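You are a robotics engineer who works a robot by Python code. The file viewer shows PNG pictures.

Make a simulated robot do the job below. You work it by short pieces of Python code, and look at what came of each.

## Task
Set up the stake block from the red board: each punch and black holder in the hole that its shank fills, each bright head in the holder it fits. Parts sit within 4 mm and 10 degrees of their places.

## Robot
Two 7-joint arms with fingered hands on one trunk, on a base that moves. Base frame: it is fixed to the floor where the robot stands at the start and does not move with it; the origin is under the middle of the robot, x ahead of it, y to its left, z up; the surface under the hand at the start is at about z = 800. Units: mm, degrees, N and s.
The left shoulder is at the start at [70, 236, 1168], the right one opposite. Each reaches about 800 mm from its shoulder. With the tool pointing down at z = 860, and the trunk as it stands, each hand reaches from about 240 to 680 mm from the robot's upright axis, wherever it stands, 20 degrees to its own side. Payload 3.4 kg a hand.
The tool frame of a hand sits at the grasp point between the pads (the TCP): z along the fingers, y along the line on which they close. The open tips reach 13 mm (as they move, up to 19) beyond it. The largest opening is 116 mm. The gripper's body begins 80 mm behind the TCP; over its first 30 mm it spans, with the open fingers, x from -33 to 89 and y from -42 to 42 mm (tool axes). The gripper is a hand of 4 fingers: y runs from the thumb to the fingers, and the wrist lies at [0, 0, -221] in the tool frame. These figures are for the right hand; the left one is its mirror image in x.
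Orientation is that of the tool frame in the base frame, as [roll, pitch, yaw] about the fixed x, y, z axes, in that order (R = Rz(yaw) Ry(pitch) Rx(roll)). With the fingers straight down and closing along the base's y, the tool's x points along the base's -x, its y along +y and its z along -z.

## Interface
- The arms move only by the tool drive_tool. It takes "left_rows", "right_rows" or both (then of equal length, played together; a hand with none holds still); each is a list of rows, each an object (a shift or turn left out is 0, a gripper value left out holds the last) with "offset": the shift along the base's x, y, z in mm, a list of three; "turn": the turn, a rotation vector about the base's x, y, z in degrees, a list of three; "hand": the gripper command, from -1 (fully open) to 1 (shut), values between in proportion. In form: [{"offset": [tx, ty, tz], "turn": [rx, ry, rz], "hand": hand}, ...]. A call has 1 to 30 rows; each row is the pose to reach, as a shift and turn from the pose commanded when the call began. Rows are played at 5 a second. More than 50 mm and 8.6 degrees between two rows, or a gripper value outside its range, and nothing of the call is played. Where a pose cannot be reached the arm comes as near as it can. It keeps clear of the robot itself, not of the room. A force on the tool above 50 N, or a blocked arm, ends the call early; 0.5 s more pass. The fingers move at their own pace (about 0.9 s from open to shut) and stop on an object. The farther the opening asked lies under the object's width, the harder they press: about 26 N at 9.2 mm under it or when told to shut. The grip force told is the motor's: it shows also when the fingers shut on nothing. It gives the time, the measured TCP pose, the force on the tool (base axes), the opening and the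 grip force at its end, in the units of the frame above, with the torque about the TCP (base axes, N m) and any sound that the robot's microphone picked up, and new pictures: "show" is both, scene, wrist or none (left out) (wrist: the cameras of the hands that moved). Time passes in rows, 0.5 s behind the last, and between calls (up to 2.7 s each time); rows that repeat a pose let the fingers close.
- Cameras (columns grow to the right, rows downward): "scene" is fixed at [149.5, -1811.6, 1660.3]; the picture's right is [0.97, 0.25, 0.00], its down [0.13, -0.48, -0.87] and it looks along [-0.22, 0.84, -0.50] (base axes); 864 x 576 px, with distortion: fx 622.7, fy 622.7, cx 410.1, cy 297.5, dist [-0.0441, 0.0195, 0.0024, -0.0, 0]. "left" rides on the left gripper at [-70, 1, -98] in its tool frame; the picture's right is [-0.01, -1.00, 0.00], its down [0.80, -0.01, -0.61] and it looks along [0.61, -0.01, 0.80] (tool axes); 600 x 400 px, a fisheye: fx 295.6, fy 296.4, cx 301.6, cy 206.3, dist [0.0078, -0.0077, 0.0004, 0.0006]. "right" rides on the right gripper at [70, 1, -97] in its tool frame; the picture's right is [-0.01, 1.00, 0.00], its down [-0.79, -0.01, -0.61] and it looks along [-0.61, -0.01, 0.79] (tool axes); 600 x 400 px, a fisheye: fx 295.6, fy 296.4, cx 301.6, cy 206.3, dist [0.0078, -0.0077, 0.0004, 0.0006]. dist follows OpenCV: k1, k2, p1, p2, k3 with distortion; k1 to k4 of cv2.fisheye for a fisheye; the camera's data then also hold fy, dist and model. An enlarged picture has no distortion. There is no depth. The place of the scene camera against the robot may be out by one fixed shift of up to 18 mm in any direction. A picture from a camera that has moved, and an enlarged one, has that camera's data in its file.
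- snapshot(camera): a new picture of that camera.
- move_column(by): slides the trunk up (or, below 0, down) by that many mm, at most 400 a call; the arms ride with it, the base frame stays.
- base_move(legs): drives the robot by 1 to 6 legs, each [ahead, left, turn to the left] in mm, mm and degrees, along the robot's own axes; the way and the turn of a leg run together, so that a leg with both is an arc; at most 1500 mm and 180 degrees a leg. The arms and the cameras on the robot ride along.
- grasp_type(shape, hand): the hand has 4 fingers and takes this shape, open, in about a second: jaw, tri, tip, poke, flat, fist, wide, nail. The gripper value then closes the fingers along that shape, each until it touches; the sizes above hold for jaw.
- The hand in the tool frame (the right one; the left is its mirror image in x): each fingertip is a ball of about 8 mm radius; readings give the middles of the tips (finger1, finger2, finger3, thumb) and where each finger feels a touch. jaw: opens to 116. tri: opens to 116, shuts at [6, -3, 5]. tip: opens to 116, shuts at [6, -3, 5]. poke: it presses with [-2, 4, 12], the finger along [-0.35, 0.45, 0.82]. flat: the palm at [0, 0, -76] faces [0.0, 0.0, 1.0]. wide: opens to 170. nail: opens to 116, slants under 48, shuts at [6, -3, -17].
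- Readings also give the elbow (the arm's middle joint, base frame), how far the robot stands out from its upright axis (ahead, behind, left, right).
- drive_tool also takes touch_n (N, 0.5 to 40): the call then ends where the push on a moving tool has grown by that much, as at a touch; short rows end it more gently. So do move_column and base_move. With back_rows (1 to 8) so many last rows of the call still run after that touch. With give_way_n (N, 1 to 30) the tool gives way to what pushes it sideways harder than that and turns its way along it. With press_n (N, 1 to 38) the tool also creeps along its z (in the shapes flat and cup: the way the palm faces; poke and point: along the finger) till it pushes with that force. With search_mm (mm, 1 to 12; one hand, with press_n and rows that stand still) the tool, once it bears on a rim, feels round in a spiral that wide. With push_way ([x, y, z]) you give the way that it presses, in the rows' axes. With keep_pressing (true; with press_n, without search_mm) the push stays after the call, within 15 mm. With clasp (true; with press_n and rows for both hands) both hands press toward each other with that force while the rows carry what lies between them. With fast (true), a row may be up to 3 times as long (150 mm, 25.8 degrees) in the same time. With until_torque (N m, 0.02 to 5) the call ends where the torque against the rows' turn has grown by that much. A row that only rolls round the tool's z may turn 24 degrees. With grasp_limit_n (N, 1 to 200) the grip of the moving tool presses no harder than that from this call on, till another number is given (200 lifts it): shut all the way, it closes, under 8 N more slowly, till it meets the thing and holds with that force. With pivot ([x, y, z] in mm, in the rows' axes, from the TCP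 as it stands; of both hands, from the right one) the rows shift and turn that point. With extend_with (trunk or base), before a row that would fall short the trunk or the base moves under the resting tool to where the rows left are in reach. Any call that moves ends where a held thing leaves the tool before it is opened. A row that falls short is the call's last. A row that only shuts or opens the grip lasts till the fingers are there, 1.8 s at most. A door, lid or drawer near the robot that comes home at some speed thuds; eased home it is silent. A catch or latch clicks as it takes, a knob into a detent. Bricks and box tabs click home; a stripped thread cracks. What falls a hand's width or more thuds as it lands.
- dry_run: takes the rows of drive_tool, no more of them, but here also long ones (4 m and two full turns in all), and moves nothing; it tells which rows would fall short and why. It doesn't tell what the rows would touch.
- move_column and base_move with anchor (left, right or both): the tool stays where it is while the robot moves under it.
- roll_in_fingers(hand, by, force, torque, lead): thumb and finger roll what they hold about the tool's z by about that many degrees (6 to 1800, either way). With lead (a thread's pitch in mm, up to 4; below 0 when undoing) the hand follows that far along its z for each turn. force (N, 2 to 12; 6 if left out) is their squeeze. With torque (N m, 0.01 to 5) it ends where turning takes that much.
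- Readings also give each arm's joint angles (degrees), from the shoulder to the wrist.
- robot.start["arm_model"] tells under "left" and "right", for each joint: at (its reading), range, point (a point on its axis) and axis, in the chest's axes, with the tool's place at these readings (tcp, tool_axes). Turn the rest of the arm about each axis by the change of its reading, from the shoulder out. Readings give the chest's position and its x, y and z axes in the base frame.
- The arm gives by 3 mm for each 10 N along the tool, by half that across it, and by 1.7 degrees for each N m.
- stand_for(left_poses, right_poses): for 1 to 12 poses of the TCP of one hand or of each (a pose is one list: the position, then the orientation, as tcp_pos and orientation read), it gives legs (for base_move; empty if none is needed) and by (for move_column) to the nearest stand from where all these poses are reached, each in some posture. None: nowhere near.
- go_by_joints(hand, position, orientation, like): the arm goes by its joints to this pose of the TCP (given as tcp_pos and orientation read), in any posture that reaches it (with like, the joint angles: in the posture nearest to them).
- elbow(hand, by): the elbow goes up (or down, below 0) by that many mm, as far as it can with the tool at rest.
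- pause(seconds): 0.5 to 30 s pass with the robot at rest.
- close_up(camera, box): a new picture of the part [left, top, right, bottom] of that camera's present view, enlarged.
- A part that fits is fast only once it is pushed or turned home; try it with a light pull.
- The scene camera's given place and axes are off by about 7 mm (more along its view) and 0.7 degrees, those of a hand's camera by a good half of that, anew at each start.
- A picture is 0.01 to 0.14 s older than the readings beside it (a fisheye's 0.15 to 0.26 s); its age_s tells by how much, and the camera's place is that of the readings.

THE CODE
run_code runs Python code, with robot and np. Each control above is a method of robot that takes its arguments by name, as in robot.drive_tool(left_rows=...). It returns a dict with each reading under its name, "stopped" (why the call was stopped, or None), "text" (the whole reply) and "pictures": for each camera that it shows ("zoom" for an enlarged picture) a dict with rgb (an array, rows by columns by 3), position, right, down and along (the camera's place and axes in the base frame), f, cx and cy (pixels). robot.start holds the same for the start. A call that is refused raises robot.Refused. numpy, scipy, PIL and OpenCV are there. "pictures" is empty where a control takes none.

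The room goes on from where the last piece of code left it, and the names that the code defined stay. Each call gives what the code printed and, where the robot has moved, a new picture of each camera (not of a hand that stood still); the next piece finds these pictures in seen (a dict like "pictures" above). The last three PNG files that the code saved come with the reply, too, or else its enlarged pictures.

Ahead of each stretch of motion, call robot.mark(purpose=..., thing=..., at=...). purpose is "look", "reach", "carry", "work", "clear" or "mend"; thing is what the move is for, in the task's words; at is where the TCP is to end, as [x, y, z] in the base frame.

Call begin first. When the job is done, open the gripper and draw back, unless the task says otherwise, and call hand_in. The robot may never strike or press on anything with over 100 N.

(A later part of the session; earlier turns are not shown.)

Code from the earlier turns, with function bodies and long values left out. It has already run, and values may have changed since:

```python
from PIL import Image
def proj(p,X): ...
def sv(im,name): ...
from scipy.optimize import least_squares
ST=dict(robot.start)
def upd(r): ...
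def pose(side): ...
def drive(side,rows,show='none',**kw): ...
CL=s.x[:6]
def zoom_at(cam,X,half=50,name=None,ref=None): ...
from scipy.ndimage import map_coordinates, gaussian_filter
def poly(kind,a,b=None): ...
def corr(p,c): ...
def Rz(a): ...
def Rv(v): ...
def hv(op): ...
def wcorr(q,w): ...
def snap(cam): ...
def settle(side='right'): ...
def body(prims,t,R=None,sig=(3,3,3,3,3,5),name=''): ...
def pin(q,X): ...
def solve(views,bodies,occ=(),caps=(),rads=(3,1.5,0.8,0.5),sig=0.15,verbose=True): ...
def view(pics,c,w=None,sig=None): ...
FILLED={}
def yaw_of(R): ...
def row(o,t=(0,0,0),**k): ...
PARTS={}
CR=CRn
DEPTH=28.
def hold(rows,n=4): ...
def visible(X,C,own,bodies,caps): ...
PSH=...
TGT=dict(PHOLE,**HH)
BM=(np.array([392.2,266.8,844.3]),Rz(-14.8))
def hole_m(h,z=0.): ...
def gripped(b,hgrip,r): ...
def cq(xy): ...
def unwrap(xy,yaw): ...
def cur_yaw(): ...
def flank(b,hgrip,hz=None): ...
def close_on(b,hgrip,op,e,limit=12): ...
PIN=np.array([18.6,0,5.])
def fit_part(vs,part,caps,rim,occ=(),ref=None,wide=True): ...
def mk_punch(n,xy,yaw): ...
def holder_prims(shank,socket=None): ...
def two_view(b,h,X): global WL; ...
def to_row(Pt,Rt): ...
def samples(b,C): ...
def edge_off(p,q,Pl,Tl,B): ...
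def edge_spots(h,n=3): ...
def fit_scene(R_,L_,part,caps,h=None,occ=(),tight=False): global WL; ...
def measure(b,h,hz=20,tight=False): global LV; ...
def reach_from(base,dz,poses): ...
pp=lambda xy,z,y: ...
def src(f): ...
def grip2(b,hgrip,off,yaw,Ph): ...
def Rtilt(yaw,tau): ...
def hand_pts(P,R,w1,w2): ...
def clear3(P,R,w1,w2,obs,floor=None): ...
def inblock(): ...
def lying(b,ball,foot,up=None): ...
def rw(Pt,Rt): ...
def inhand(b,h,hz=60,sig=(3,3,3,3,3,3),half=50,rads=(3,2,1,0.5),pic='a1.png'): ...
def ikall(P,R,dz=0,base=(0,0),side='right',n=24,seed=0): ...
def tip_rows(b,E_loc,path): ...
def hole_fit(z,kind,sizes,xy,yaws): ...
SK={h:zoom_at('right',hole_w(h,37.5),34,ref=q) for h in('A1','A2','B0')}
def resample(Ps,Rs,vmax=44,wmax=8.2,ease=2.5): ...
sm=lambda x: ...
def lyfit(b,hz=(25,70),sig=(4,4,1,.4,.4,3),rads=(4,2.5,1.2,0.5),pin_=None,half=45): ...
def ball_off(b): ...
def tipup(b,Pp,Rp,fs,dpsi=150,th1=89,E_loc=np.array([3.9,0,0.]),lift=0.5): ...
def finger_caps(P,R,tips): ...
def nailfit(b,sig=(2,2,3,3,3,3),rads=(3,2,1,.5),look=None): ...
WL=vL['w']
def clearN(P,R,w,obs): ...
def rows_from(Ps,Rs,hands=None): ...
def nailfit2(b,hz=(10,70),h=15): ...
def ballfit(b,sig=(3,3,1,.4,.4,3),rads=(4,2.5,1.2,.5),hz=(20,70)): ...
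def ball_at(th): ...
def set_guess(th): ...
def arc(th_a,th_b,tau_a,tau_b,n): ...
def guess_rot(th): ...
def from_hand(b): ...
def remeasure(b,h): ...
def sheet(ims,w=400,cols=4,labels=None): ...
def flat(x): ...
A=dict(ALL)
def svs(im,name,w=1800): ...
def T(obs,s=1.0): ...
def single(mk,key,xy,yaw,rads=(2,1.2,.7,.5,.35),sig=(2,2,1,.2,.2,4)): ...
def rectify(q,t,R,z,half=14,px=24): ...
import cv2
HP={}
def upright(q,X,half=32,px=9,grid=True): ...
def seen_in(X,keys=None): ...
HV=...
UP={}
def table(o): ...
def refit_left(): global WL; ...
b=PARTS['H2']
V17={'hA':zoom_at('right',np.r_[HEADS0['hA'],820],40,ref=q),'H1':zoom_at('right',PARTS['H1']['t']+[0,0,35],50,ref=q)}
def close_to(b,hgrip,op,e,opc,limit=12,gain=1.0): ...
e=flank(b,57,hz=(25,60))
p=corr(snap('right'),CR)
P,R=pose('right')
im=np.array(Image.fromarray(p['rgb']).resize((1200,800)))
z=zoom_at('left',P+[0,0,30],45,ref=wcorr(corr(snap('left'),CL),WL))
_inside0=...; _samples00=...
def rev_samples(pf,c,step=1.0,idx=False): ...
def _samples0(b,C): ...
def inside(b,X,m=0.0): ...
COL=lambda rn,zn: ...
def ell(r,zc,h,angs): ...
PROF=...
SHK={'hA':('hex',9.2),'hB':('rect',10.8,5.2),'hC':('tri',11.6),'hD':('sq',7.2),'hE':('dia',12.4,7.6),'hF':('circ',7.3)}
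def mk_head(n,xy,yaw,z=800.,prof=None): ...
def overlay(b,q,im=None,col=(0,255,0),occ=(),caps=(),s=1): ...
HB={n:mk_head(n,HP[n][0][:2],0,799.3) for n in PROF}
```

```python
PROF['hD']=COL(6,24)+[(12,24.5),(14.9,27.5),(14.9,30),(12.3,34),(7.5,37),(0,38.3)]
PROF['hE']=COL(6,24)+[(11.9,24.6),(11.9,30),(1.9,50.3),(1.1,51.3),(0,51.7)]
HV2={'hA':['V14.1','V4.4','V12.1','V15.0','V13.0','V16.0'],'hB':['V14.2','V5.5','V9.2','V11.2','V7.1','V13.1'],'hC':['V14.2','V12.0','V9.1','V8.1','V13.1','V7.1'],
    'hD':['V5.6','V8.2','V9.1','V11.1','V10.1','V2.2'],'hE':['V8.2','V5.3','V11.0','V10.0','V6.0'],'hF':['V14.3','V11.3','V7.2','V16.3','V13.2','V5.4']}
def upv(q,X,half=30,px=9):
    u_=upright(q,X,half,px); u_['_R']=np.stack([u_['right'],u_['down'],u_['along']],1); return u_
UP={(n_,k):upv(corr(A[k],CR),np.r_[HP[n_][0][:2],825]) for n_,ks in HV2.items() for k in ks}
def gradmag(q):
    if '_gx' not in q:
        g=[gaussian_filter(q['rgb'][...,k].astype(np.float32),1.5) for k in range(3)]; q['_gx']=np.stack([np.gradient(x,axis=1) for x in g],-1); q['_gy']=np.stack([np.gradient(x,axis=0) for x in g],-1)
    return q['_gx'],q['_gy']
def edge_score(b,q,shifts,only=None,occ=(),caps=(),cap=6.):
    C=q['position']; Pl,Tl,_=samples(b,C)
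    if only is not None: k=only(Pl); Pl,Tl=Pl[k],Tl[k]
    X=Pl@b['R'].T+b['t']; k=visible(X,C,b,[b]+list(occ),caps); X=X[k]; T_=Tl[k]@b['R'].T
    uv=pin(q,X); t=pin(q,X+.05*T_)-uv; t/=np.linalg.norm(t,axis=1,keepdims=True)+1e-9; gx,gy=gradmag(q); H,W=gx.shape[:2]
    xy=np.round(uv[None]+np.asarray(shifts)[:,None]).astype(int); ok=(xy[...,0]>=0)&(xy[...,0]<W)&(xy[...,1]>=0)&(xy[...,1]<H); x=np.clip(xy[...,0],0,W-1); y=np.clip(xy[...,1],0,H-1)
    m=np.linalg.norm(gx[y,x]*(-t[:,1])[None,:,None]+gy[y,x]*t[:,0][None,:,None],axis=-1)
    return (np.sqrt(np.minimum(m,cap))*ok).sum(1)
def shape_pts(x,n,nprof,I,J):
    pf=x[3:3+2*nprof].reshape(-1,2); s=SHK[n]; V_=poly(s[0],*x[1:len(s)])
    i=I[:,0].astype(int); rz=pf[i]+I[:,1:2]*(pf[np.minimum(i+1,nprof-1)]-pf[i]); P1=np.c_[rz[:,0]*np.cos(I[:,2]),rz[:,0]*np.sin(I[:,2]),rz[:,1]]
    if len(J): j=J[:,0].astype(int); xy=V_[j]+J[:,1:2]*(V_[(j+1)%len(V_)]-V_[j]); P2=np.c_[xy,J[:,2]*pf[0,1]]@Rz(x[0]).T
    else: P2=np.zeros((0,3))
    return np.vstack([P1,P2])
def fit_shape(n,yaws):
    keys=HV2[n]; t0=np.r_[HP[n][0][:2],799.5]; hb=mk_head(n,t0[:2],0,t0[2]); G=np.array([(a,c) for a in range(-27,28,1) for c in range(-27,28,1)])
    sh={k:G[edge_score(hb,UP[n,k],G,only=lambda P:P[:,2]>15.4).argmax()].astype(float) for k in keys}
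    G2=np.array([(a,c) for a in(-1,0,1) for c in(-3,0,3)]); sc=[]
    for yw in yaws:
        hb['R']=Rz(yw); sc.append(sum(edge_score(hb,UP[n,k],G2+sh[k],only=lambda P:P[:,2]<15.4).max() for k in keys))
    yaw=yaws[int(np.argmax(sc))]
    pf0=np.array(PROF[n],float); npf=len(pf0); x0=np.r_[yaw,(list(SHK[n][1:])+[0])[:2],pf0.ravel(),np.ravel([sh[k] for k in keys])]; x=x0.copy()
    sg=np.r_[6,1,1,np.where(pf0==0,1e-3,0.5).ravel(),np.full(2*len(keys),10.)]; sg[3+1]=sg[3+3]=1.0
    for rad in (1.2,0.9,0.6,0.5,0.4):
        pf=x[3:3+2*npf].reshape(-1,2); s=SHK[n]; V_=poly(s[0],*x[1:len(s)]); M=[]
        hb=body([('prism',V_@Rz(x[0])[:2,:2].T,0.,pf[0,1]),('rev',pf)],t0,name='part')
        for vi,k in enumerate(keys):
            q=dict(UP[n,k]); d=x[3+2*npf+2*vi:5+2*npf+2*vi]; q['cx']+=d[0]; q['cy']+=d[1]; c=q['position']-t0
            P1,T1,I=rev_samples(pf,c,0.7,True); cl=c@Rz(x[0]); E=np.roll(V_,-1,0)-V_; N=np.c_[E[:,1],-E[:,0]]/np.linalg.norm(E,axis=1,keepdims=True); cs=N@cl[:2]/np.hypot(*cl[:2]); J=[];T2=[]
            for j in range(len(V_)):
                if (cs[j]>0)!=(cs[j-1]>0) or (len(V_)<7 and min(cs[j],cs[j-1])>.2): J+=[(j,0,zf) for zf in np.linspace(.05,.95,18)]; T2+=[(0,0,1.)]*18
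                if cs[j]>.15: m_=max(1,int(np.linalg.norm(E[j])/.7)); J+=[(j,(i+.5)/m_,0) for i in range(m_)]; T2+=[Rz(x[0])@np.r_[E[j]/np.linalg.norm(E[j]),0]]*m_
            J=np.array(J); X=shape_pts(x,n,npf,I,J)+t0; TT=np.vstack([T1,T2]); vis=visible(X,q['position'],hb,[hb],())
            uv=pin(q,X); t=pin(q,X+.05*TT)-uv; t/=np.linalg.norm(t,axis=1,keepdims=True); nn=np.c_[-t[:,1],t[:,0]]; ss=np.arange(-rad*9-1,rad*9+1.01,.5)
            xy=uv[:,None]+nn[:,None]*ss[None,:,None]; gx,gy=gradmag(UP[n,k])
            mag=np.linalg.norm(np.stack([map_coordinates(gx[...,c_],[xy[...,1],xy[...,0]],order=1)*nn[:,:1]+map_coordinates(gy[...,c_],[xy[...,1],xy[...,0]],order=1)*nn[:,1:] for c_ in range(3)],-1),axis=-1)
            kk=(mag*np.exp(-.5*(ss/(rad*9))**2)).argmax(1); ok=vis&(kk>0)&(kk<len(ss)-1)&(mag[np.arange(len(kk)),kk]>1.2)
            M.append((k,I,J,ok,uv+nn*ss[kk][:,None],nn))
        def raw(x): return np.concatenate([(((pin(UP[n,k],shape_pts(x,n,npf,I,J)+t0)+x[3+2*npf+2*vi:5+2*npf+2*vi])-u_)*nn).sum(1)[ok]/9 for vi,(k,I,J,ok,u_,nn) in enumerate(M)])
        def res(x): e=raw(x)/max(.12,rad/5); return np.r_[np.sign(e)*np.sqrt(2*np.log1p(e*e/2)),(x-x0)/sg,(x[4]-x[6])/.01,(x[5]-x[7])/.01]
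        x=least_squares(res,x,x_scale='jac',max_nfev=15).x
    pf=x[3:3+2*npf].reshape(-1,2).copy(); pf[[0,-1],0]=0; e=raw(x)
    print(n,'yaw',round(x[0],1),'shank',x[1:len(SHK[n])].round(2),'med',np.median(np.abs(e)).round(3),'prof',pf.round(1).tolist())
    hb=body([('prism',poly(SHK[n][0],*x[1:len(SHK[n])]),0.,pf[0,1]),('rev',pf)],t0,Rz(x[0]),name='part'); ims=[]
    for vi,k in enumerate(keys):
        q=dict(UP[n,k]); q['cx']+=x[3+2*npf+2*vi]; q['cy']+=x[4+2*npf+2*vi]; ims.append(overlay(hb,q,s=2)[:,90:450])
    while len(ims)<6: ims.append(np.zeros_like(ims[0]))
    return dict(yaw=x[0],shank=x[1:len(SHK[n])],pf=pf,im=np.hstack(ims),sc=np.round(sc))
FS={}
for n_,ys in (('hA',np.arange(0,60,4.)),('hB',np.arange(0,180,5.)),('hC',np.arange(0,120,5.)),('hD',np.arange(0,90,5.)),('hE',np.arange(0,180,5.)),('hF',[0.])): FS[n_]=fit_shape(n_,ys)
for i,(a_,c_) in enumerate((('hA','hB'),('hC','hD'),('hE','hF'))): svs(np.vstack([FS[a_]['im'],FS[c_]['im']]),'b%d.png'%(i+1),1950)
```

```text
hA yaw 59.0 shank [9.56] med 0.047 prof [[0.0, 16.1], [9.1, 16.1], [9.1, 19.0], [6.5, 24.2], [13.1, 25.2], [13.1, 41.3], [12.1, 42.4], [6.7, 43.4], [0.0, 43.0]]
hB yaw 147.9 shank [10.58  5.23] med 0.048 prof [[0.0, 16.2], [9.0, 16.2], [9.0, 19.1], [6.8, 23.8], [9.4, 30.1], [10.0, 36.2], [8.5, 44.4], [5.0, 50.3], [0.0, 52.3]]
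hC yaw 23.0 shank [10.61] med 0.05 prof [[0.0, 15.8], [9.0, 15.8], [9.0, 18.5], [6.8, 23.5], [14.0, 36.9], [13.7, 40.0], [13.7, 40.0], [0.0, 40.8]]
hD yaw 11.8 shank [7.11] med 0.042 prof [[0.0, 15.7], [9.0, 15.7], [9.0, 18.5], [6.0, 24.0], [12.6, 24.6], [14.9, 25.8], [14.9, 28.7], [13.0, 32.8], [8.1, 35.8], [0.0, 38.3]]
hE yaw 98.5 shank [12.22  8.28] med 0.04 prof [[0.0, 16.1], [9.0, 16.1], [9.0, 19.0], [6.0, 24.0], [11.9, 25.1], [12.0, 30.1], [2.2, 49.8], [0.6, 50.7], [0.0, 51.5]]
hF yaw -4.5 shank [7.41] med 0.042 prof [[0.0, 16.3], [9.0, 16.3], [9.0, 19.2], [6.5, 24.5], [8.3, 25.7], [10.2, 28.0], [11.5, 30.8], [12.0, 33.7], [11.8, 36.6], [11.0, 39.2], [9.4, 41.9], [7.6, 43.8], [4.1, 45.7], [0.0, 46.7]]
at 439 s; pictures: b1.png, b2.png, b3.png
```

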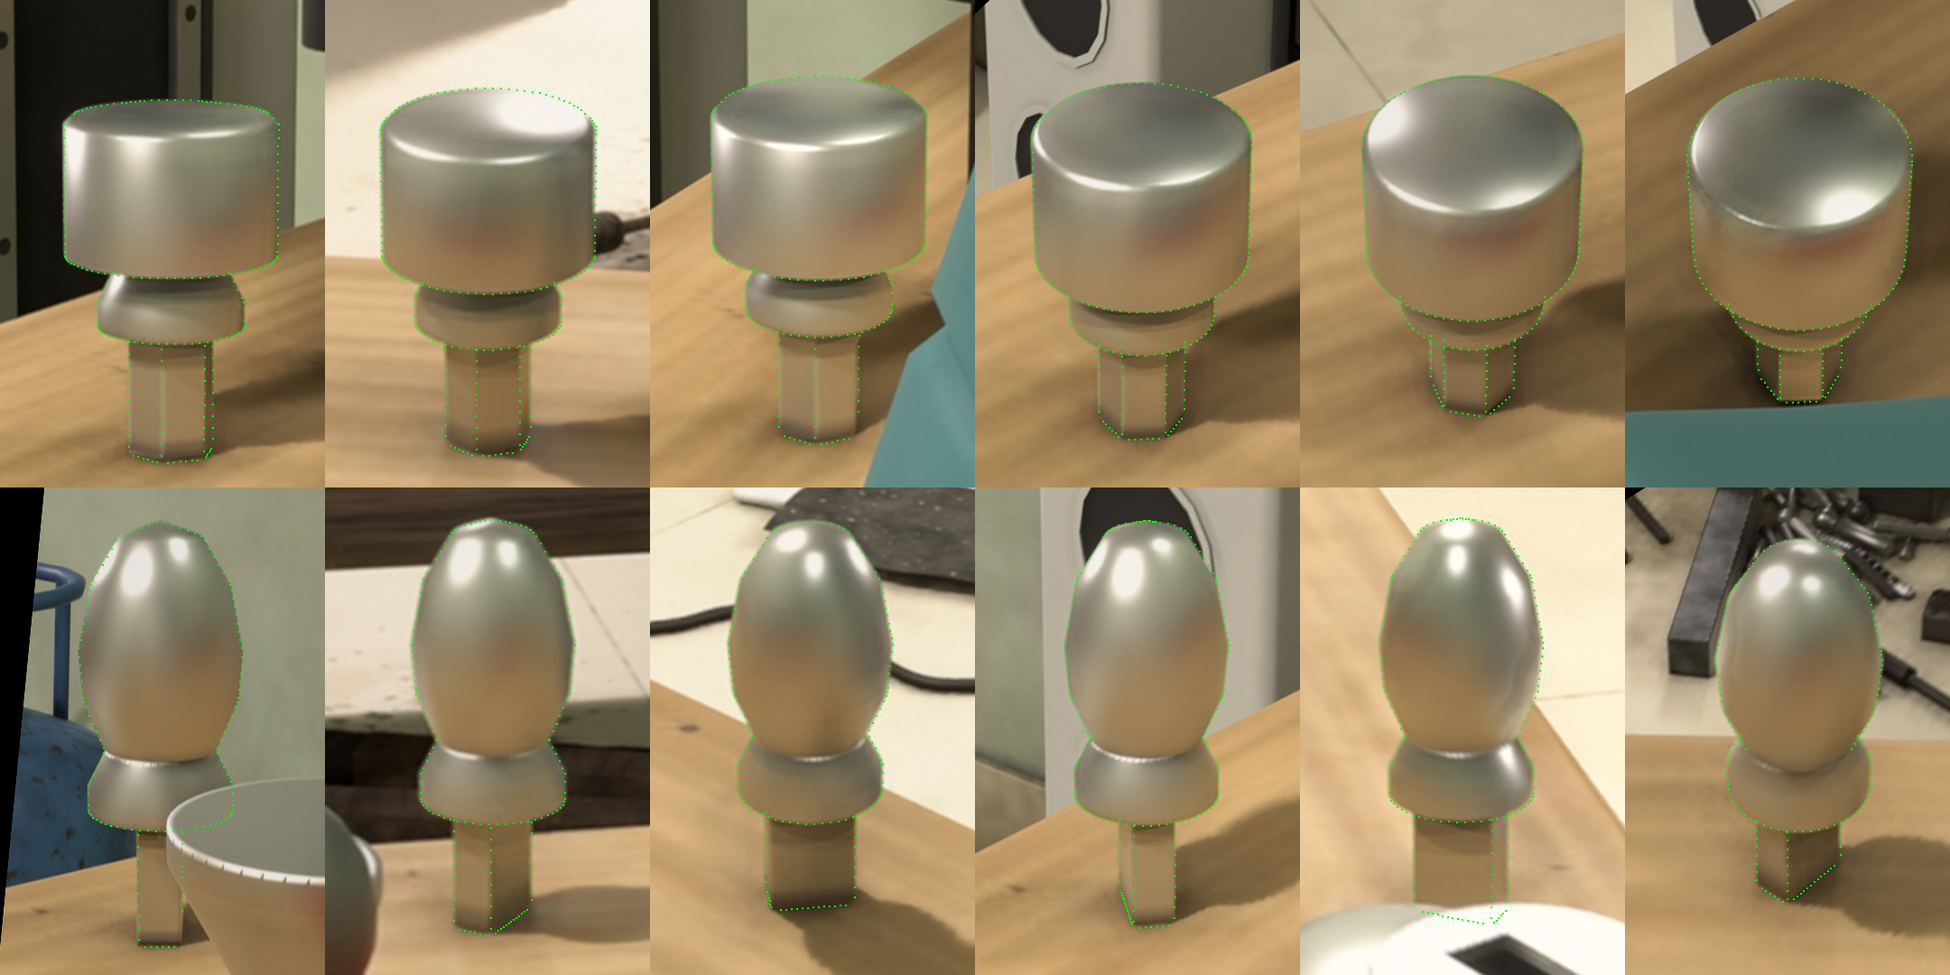

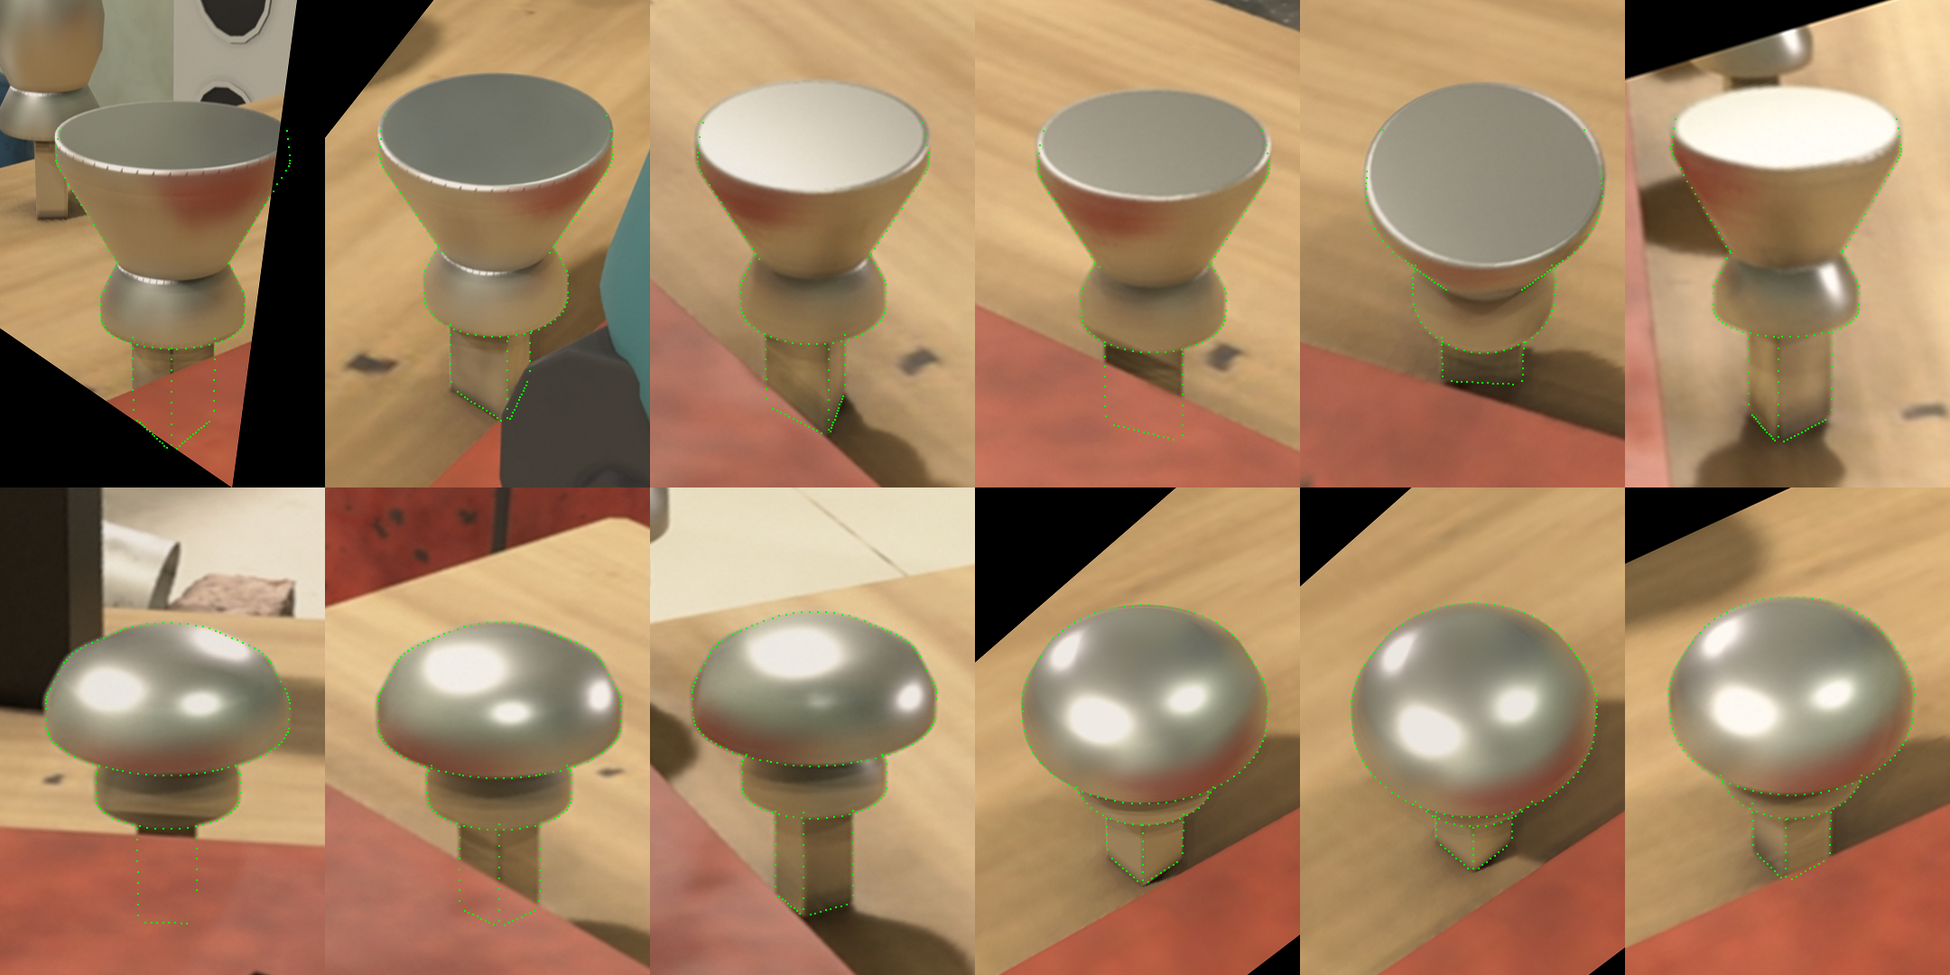

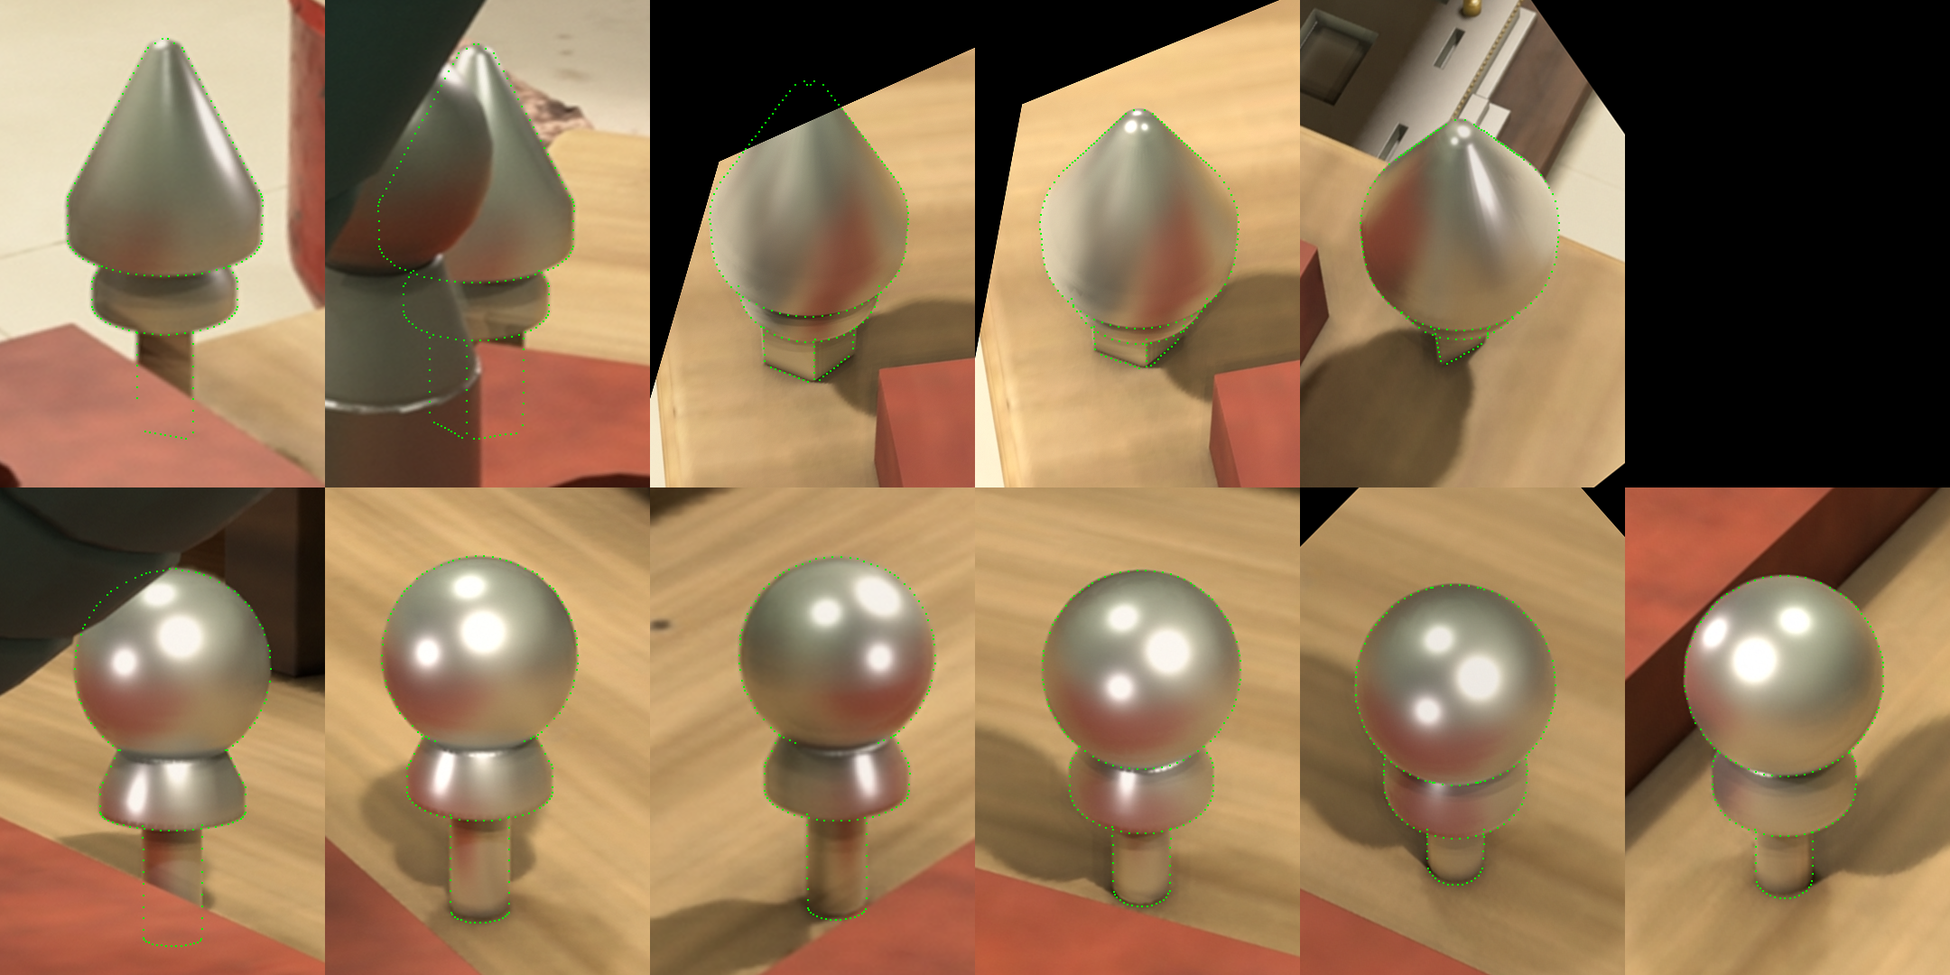

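```python
C0=[(0,16.),(9,16.),(9,19.)]
PROF={'hA':C0+[(6.5,24.2),(13.05,25),(13.05,41.2),(12.1,42.3),(6.7,43.2),(0,43.4)],
 'hB':C0+[(6.8,23.7),(9.4,30),(10,36.1),(8.5,44.3),(5,50.2),(0,52.2)],
 'hC':C0+[(6.8,23.7),(14,37.1),(14,39.7),(13.5,40.2),(0,40.25)],
 'hD':C0+[(6.5,24.2),(12.6,24.9),(14.9,26.1),(14.9,29),(13,33.1),(8.1,36.1),(0,38.5)],
 'hE':C0+[(6.5,24.2),(11.95,25),(11.95,30),(2.2,49.7),(1,50.9),(0,51.3)],
 'hF':C0+[(6.7,24.1)]+ell(12,34.1,12,[-45,-30,-15,0,15,30,45,60,75,90])}
SHK={'hA':('hex',9.55),'hB':('rect',10.6,5.2),'hC':('tri',10.6),'hD':('sq',7.1),'hE':('dia',12.3,8.0),'hF':('circ',7.4)}
HV2['hC']=['V12.0','V9.1','V8.1','V13.1','V7.1']
FS['hC']=fit_shape('hC',[23.]); FS['hE']=fit_shape('hE',[98.5])
print(list(SK.keys()))
# holder tops
def fit_top(q,t,R,sock=None,yaws=(0,),zt=65.7):
    best=None
    for yw in yaws:
        bb=body([('ring',poly('circ',24.7),0.,0)],t+R[:,2]*zt,R@Rz(yw),(2,2,.5,.3,.3,.01),'top'); v=view([q],CR); solve([v],[bb],rads=(2.5,1.5,.8,.4),verbose=False); best=(bb,v)
    return best
ims=[]; TOP={}
for h,n_ in (('A1','H4'),('A2','H3'),('B0','H5'),('A5','H6')):
    bb=PARTS[n_]; top,v=fit_top(SK[h],bb['t'],bb['R']); TOP[h]=(top,v); print(h,top['t']-hole_m(h),yaw_of(BM[1].T@bb['R'])); ims.append(rectify(v['q'][0],top['t'],BM[1],0,px=20))
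top,v=fit_top(V17['H1'],PARTS['H1']['t'],PARTS['H1']['R']); TOP['H1']=(top,v); ims.append(rectify(v['q'][0],top['t'],PARTS['H1']['R'],0,px=20))
q=corr(snap('right'),CR); z=zoom_at('right',b['t']+[0,0,65],50,ref=q); top,v=fit_top(z,b['t'],b['R']); TOP['H2']=(top,v); ims.append(rectify(v['q'][0],top['t'],b['R'],0,px=20))
svs(np.vstack([np.hstack(ims[:3]),np.hstack(ims[3:])]),'b1.png')
```

```text
hC yaw 22.6 shank [10.61] med 0.048 prof [[0.0, 15.7], [9.0, 15.7], [9.0, 18.4], [6.8, 23.5], [14.0, 36.8], [13.7, 39.8], [13.6, 39.9], [0.0, 40.2]]
hE yaw 98.6 shank [12.19  8.26] med 0.039 prof [[0.0, 16.1], [9.0, 16.1], [9.0, 19.1], [6.2, 24.0], [11.9, 25.1], [12.0, 30.1], [2.2, 49.8], [0.9, 50.5], [0.0, 51.6]]
['A1', 'A2', 'B0', 'A5']
A1 [ 0.73  0.59 38.39] 14.800040024638998
A2 [ 0.77  0.59 38.37] -180.0
B0 [ 0.27  0.06 38.63] 6.11405146080375e-16
A5 [ 1.36 -2.26 38.33] 6.11405146080375e-16
at 439 s; pictures: b1.png
```

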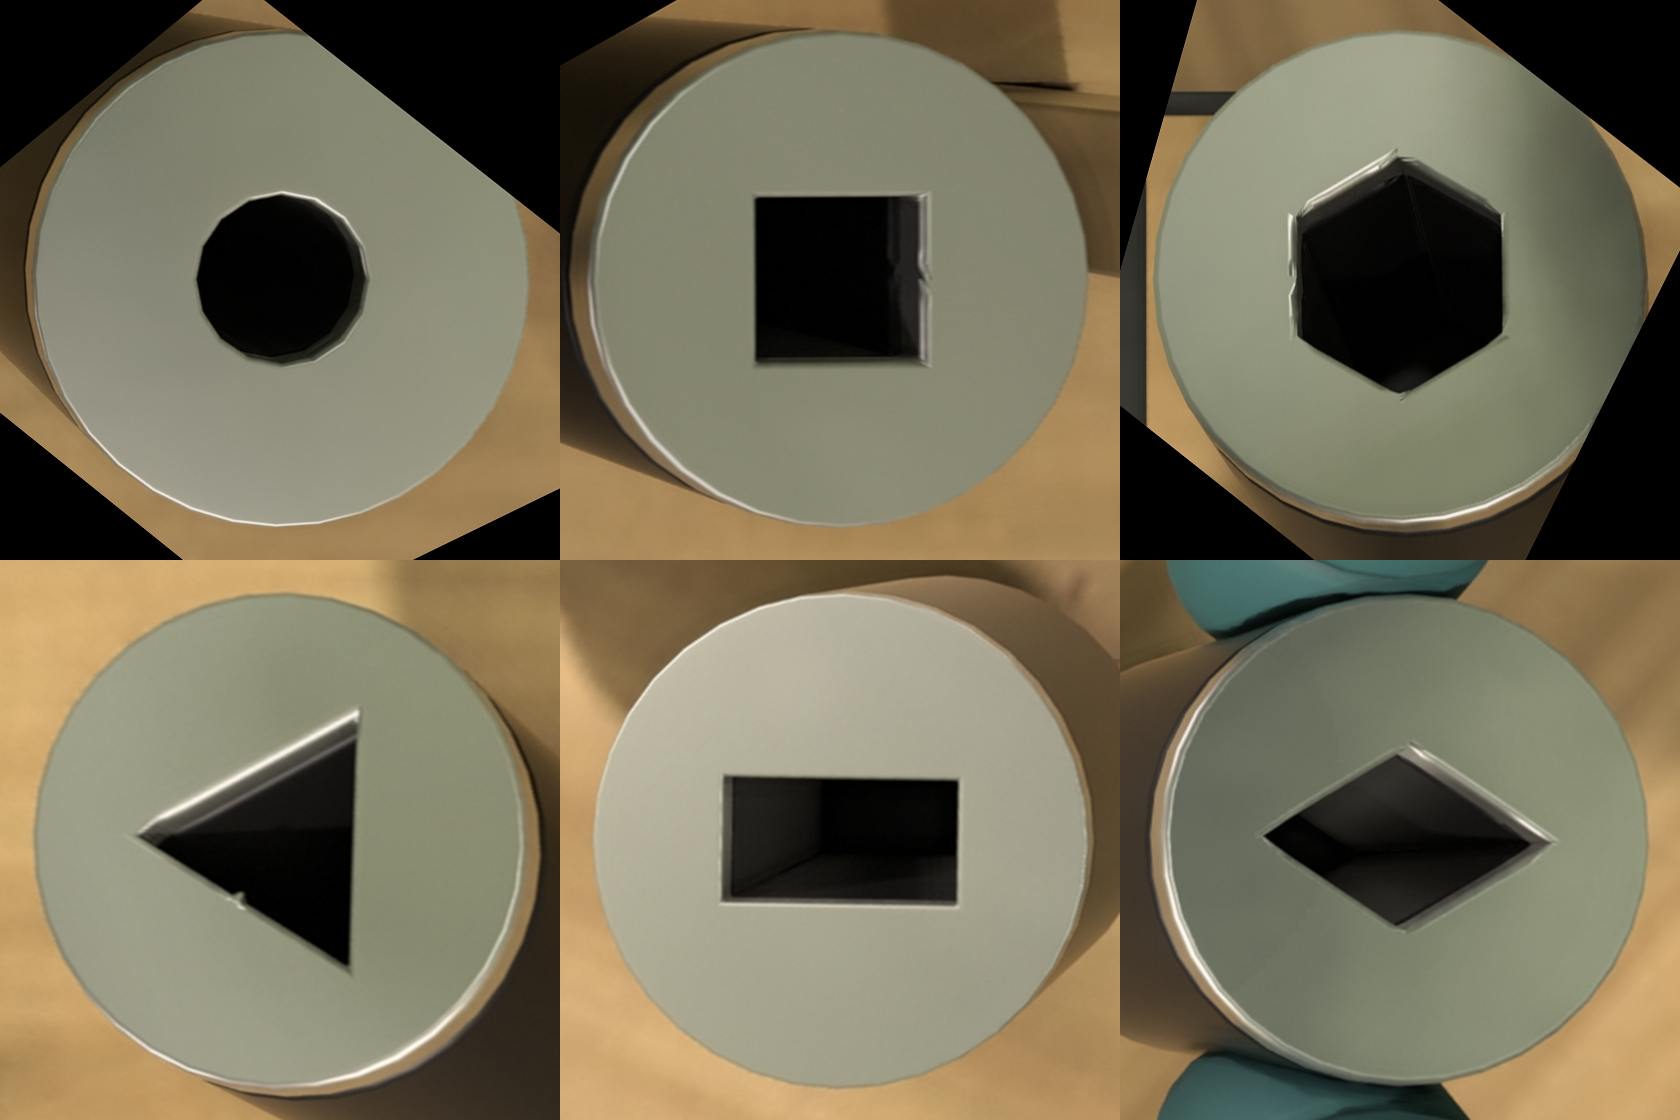

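```python
HT={'hF':'A1','hD':'A2','hA':'B0','hC':'A5','hB':'A6','hE':'B2'}; HG={'hA':33,'hB':36,'hC':37.6,'hD':27.4,'hE':27.4,'hF':34,'H1':57.5,'H2':57.5}
WID={'hA':26.1,'hB':20,'hC':28,'hD':29.8,'hE':24,'hF':24,'H1':25,'H2':25}
SOCK={'A1':(('circ',8.5),0,0),'A2':(('sq',8.3),0,90),'B0':(('hex',10.5),30,60),'A5':(('tri',12.5),0,120),'A6':(('rect',11.7,6.3),0,180),'B2':(('dia',14.2,9.0),0,180)}
for n_ in PROF: PARTS[n_]=mk_head(n_,HP[n_][0][:2],FS[n_]['yaw'],800.)
def sdf_prof(n):
    if n[0]=='h': return np.array([(0,0),(5.5,0),(5.5,16)]+list(PROF[n][1:]),float)
    if n[0]=='H': return np.array([(0,0),(12,0),(12.6,45),(12.6,66.4),(0,66.4)],float)
    bb=PARTS[n]; s=PSH[n]; r=s[1]/2 if s[0]=='round' else np.linalg.norm(poly(*s),axis=1).max()
    return np.array([(0,0),(r,0),(r,61),(bb['D']*.25,bb['zc']-bb['D']*.43)]+ell(bb['D']/2,bb['zc'],bb['D']/2,[-45,-20,0,20,45,70,90]),float)
def dist_prof(pf,rz):
    a,c=pf[:-1],pf[1:]; d=c-a; t=np.clip(((rz[:,None]-a)*d).sum(-1)/(d*d).sum(-1),0,1); m=np.linalg.norm(rz[:,None]-a-t[...,None]*d,axis=-1).min(1)
    ins=(rz[:,0]<np.interp(rz[:,1],pf[:,1]+np.arange(len(pf))*1e-4,pf[:,0],left=-1,right=-1)); return np.where(ins,-m,m)
def world_obs(placedset,skip=()):
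    o=[(hole_m(h,-DEPTH),sdf_prof(n)) for h,n in FILLED.items()]
    for n in ('H1','H2')+tuple(PROF):
        if n in skip or n in FILLED.values(): continue
        if n in placedset: o.append((hole_m(TGT[n],-DEPTH) if n[0]=='H' else hole_m(HT[n],22.4),sdf_prof(n)))
        else: o.append((PARTS[n]['t'],sdf_prof(n)))
    return o
BOARD=None
def hclear(pinch,yaw,tau,w1,w2,obs,dz=(0,),floor=None):
    R=Rtilt(yaw,tau); P=np.array(pinch)-R@PIN; X,rr=hand_pts(P,R,w1,w2); m=1e9
    X=np.vstack([X+[0,0,z] for z in dz]); rr=np.tile(rr,len(dz))
    for t,pf in obs:
        if np.hypot(*(t[:2]-pinch[:2]))>170: continue
        m=min(m,(dist_prof(pf,np.c_[np.hypot(X[:,0]-t[0],X[:,1]-t[1]),X[:,2]-t[2]])-rr).min())
    if floor is not None: m=min(m,(X[:,2]-rr-floor(X)).min())
    return m
def place_map(n,placedset,taus=(0,-15,-25,-35),ys=np.arange(-180,180,15.)+0.2):
    obs=world_obs(placedset,skip=[n]); h=TGT.get(n) or HT[n]
    if n[0]=='h': obs=[o for o in obs if np.hypot(*(o[0][:2]-hole_m(h)[:2]))>5]
    X=hole_m(h,(-DEPTH if n[0]=='H' else 22.4)+HG[n]); w=WID[n]/2; print(n,h,'cq',round(cq(X)))
    print('     ',' '.join('%4d'%y for y in ys))
    for tau in taus: print('%4d '%tau,' '.join('%4d'%round(min(hclear(X,y,tau,w+6.5,6.5,obs,dz=(0,6,12,18,24,32)),hclear(X,y,tau,w+12,w+12,obs,dz=(0,8,16,24,32)))) for y in ys))
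place_map('H2',[]); place_map('H1',['H2'])
for n_ in HT: place_map(n_,['H1','H2']+[m for m in HT if m!=n_])
```

```text
H2 B2 cq 7
      -179 -164 -149 -134 -119 -104  -89  -74  -59  -44  -29  -14    0   15   30   45   60   75   90  105  120  135  150  165
   0    -4  -10  -13   -1   -1   -5    0   -3  -14  -12   -6   -2   -6  -12  -14   -5    0   -5   -1   -5  -13  -10   -4   -1
 -15    -1   -7  -10   -2   -6   -3   -3   -4  -12   -8   -3   -1   -3   -8  -12   -4   -3   -3   -6   -2  -10   -7   -1    1
 -25     1   -5   -6   -4   -8   -1   -5   -3   -8   -6    0    1    0   -6   -8   -3   -5   -1   -8   -4   -6   -5    1    3
 -35     5   -1   -2  -10   -8    2   -6   -7   -4   -3    3    2    3   -3   -4   -7   -6    2   -8  -10   -2   -1    5    6
H1 A6 cq -32
      -179 -164 -149 -134 -119 -104  -89  -74  -59  -44  -29  -14    0   15   30   45   60   75   90  105  120  135  150  165
   0    11    2   -6    1    1   -2    1   -3  -12  -15  -10   -7  -10  -15  -12   -3    1   -2    1    6   14   19   11    8
 -15    14    5    2    3   -1   -1    3    0   -7   -7   -6   -5   -6   -7   -7    0    3   -1   -1    3   10   10    6    9
 -25    11    8    6    1   -3   -1    4    3    0    0    0    1    0    0    0    3    4   -1   -3    1    7    4    3   10
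 -35     7   11    4   -2   -4   -1    5    7    5    5    7    7    2   -2    5    7    5   -1   -4   -2    4   -2    2    9
hF A1 cq 20
      -179 -164 -149 -134 -119 -104  -89  -74  -59  -44  -29  -14    0   15   30   45   60   75   90  105  120  135  150  165
   0    -7  -10   -7    2    5    3    5    2   -3   -8   -2   -1   -2   -8   -3    7    5    3    5    2   -7  -10   -7   -6
 -15     2    0    1    7    5    3    4    8    4    1    5    6    5    1    4    8    4    3    5    7    1    0    2    3
 -25     8    6    7    9    5    3    3    7    9    8   11   12   11    8    9    7    3    3    5    9    7    6    8    9
 -35    15   13   12    9    5    3    3    5   10   14   18   19   16   14   10    5    3    3    5    9   12   13   15   16
hD A2 cq 8
      -179 -164 -149 -134 -119 -104  -89  -74  -59  -44  -29  -14    0   15   30   45   60   75   90  105  120  135  150  165
   0    -3   -9   -6   -4    0   -3    0   -4  -15  -14  -10   -6  -10  -14  -15   -3    0   -3    0    5   -6   -9   -3   -1
 -15     3   -1   -1    1   -3   -3    2   -1  -11  -12   -6   -4   -6  -12  -11   -1    2   -3   -3    3   -1   -1    3    4
 -25     9    5    4    0   -5   -3    3    1   -7   -6   -1    0   -1   -6   -7    1    3   -3   -5    0    4    5    6   10
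 -35    15   12    3   -4   -6   -2    4    3   -2    0    5    6    5    0   -2    3    4   -2   -6   -4    3    1    5   11
hA B0 cq 27
      -179 -164 -149 -134 -119 -104  -89  -74  -59  -44  -29  -14    0   15   30   45   60   75   90  105  120  135  150  165
   0    -3   -8   -4    6   10    8    9   14   20   25   20   18   20   12    4    2    8    8    8    2   -4   -8   -3   -1
 -15     4    1    2   10   10    8    8   13   19   22   18   18   21   17    9    8    8    8   10    8    2    1    4    5
 -25    10    7    7   13   11    7    7   11   17   19   17   18   22   20   14   11    7    7   11   13    7    7   10   11
 -35    15   14   13   15   11    7    6    8   14   16   15   16   18   21   14    8    6    7   11   15   13   14   17   18
hC A5 cq -23
      -179 -164 -149 -134 -119 -104  -89  -74  -59  -44  -29  -14    0   15   30   45   60   75   90  105  120  135  150  165
   0    -6  -12  -10    1    5    2    4    1    1   -1    3    4    3   -1    1   10    4    2    5    1  -10  -12   -6   -4
 -15    -2   -7   -6    4    6    2    2    7    9    9   12   12   12    9    9    7    2    2    6    4   -6   -7   -2    0
 -25     3   -2   -2    6    7    2    0    4   12   15   18   17   17   15   12    4    0    2    7    6   -2   -2    3    5
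 -35     9    4    3    8    8    2   -1    0    8   16   21   17   15   16    8    0   -1    2    8    8    3    4    9   10
hB A6 cq -32
      -179 -164 -149 -134 -119 -104  -89  -74  -59  -44  -29  -14    0   15   30   45   60   75   90  105  120  135  150  165
   0    26   18   10    6    3    2    4    0   -9  -12  -10   -8  -10  -12   -9    0    4    2    3    8   14   20   25   24
 -15    24   18   11    5    2    2    5    4   -2   -2   -2   -2   -2   -2   -2    4    5    2    2    5   11   18   24   24
 -25    22   16    9    4    1    2    5    7    4    4    5    5    5    4    4    7    5    2    1    4    9   16   22   24
 -35    19   12    6    2    0    1    6   11   10   10   11   11   11   10   10   11    6    1    0    2    6   12   19   24
hE B2 cq 7
      -179 -164 -149 -134 -119 -104  -89  -74  -59  -44  -29  -14    0   15   30   45   60   75   90  105  120  135  150  165
   0    -3   -9   -4    6    8    6    8    4   -6  -10   -5   -2   -5  -10   -6   -6    0    2    0   -6   -4   -9   -3   -1
 -15     3   -1    1   10    6    6    8    8   -1   -4    1    2    1   -4   -1    0    5    6    5    0    1   -1    3    4
 -25     9    5    6    8    4    6    7   10    3    2    6    7    6    2    3    6    7    6    4    6    6    5    9   10
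 -35     7    8   11    5    3    6    5    7    8    8    7   10   12    9    8    7    5    6    3    5   11   12   14   10
at 439 s; pictures: none, as the robot has not moved
```

```python
obs=world_obs([],skip=['H2'])
for dep in (28,22):
    X=hole_m('B2',-dep+57.5)
    for tau in (-25,-30,-35,-40):
        print(dep,tau,[ (y,round(hclear(X,y,tau,19,6.5,obs,dz=np.arange(0,36,3.)),1),round(hclear(X,y,tau,24,24,obs,dz=np.arange(0,36,4.)),1)) for y in (-25,-15,-5)])
settle(); P,R=pose('right'); Xp=P+R@PIN
for tau in (-30,-35):
    Rg=Rtilt(-132,tau); Rh=Rtilt(-15,tau)
    Ps=[Xp-Rg@PIN,Xp+[5,5,20]-Rg@PIN,np.array([330,150,950])-Rtilt(-90,tau)@PIN,np.array([345,230,975])-Rtilt(-40,tau)@PIN,hole_m('B2',110)-Rh@PIN,hole_m('B2',29)-Rh@PIN]; Rs=[Rg,Rg,Rtilt(-90,tau),Rtilt(-40,tau),Rh,Rh]
    print(tau,robot.dry_run(right_rows=rows_from(Ps,Rs))['text'][:400])
    print('pick clearance',hclear(Xp,-132,tau,25,25,world_obs([],skip=['H2']),dz=(0,10,20)))
```

```text
28 -25 [(-25, np.float64(-0.5), np.float64(5.4)), (-15, np.float64(1.3), np.float64(9.2)), (-5, np.float64(-0.4), np.float64(5.7))]
28 -30 [(-25, np.float64(1.1), np.float64(6.7)), (-15, np.float64(2.8), np.float64(9.3)), (-5, np.float64(1.1), np.float64(7.0))]
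28 -35 [(-25, np.float64(2.9), np.float64(4.7)), (-15, np.float64(1.8), np.float64(1.8)), (-5, np.float64(2.9), np.float64(4.3))]
28 -40 [(-25, np.float64(-1.0), np.float64(-1.0)), (-15, np.float64(-5.1), np.float64(-5.1)), (-5, np.float64(-1.5), np.float64(-1.5))]
22 -25 [(-25, np.float64(-0.5), np.float64(5.5)), (-15, np.float64(1.3), np.float64(12.0)), (-5, np.float64(-0.4), np.float64(5.8))]
22 -30 [(-25, np.float64(1.6), np.float64(7.1)), (-15, np.float64(3.3), np.float64(11.9)), (-5, np.float64(1.6), np.float64(7.3))]
22 -35 [(-25, np.float64(4.0), np.float64(9.0)), (-15, np.float64(5.6), np.float64(7.6)), (-5, np.float64(4.1), np.float64(9.2))]
22 -40 [(-25, np.float64(3.0), np.float64(3.0)), (-15, np.float64(-0.0), np.float64(-0.0)), (-5, np.float64(2.6), np.float64(2.6))]
-30 every row is in reach
right fingertips at the last pose, as now bent (base frame): [[347.0, 293.0, 873.0], [319.0, 311.0, 895.0], [324.0, 327.0, 895.0], [356.0, 328.0, 873.0]]
pick clearance 14.795749471652915
-35 every row is in reach
right fingertips at the last pose, as now bent (base frame): [[347.0, 293.0, 873.0], [321.0, 310.0, 897.0], [326.0, 327.0, 898.0], [356.0, 328.0, 873.0]]
pick clearance 12.400262710318279
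at 439 s; pictures: scene
```

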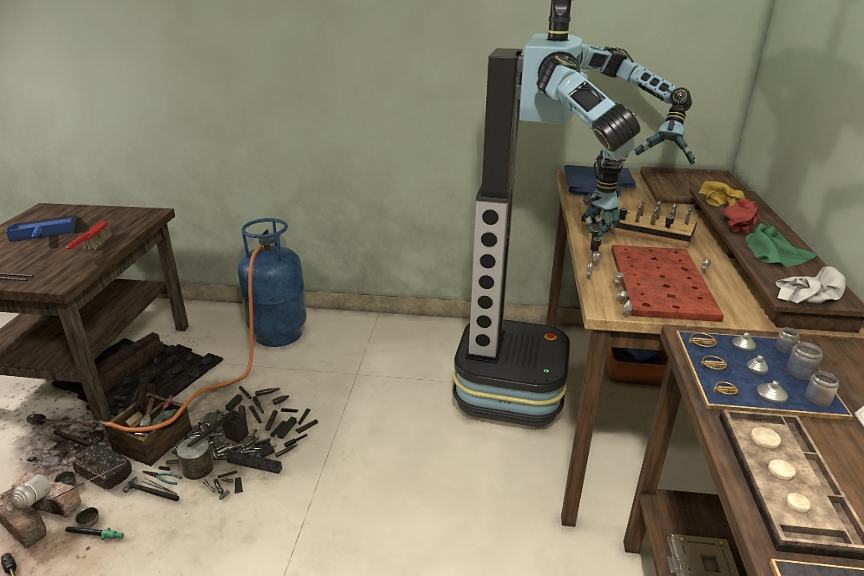

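```python
robot.mark(purpose='reach',thing='black holder with the large flat shank',at=[float(x) for x in Xp-Rtilt(-132,-33)@PIN])
r=upd(robot.drive_tool(right_rows=[row([0,0,0],hand=hv(38))]))
settle(); P,R=pose('right'); Xp=P+R@PIN; Xt=np.r_[b['t'][:2],800.6+57.5]; print(Xp,Xt)
n=7; Rs=[Rtilt(-132,-33*sm(k/n)) for k in range(1,n+1)]; Ps=[Xp+(Xt-Xp)*sm((k+1)/n)-r_@PIN for k,r_ in enumerate(Rs)]
r=drive('right',hold(rows_from(Ps,Rs),3))
b['R']=Rz(yaw_of(b['R'])); b['t'][2]=800.6
e=flank(b,57.5,hz=(20,55))
```

```text
[249.7   74.91 857.39] [249.92  74.13 858.1 ]
t 444.2 stop None | pos [258.5, 84.5, 871.9] ori [179.9, 33.2, -131.7] F [-0.6, 0.3, -0.4] open 37.5 gf 0.1 q [-52.0, 49.5, -8.4, 131.8, -148.7, 36.1, 74.1]
v0/part n125 med0.09 in100%
off the pinch point (tool) [ 0.42 -0.62  0.32] yaw 47.2 z 799.4850831379476
at 444 s; pictures: scene, right, a1.png
```

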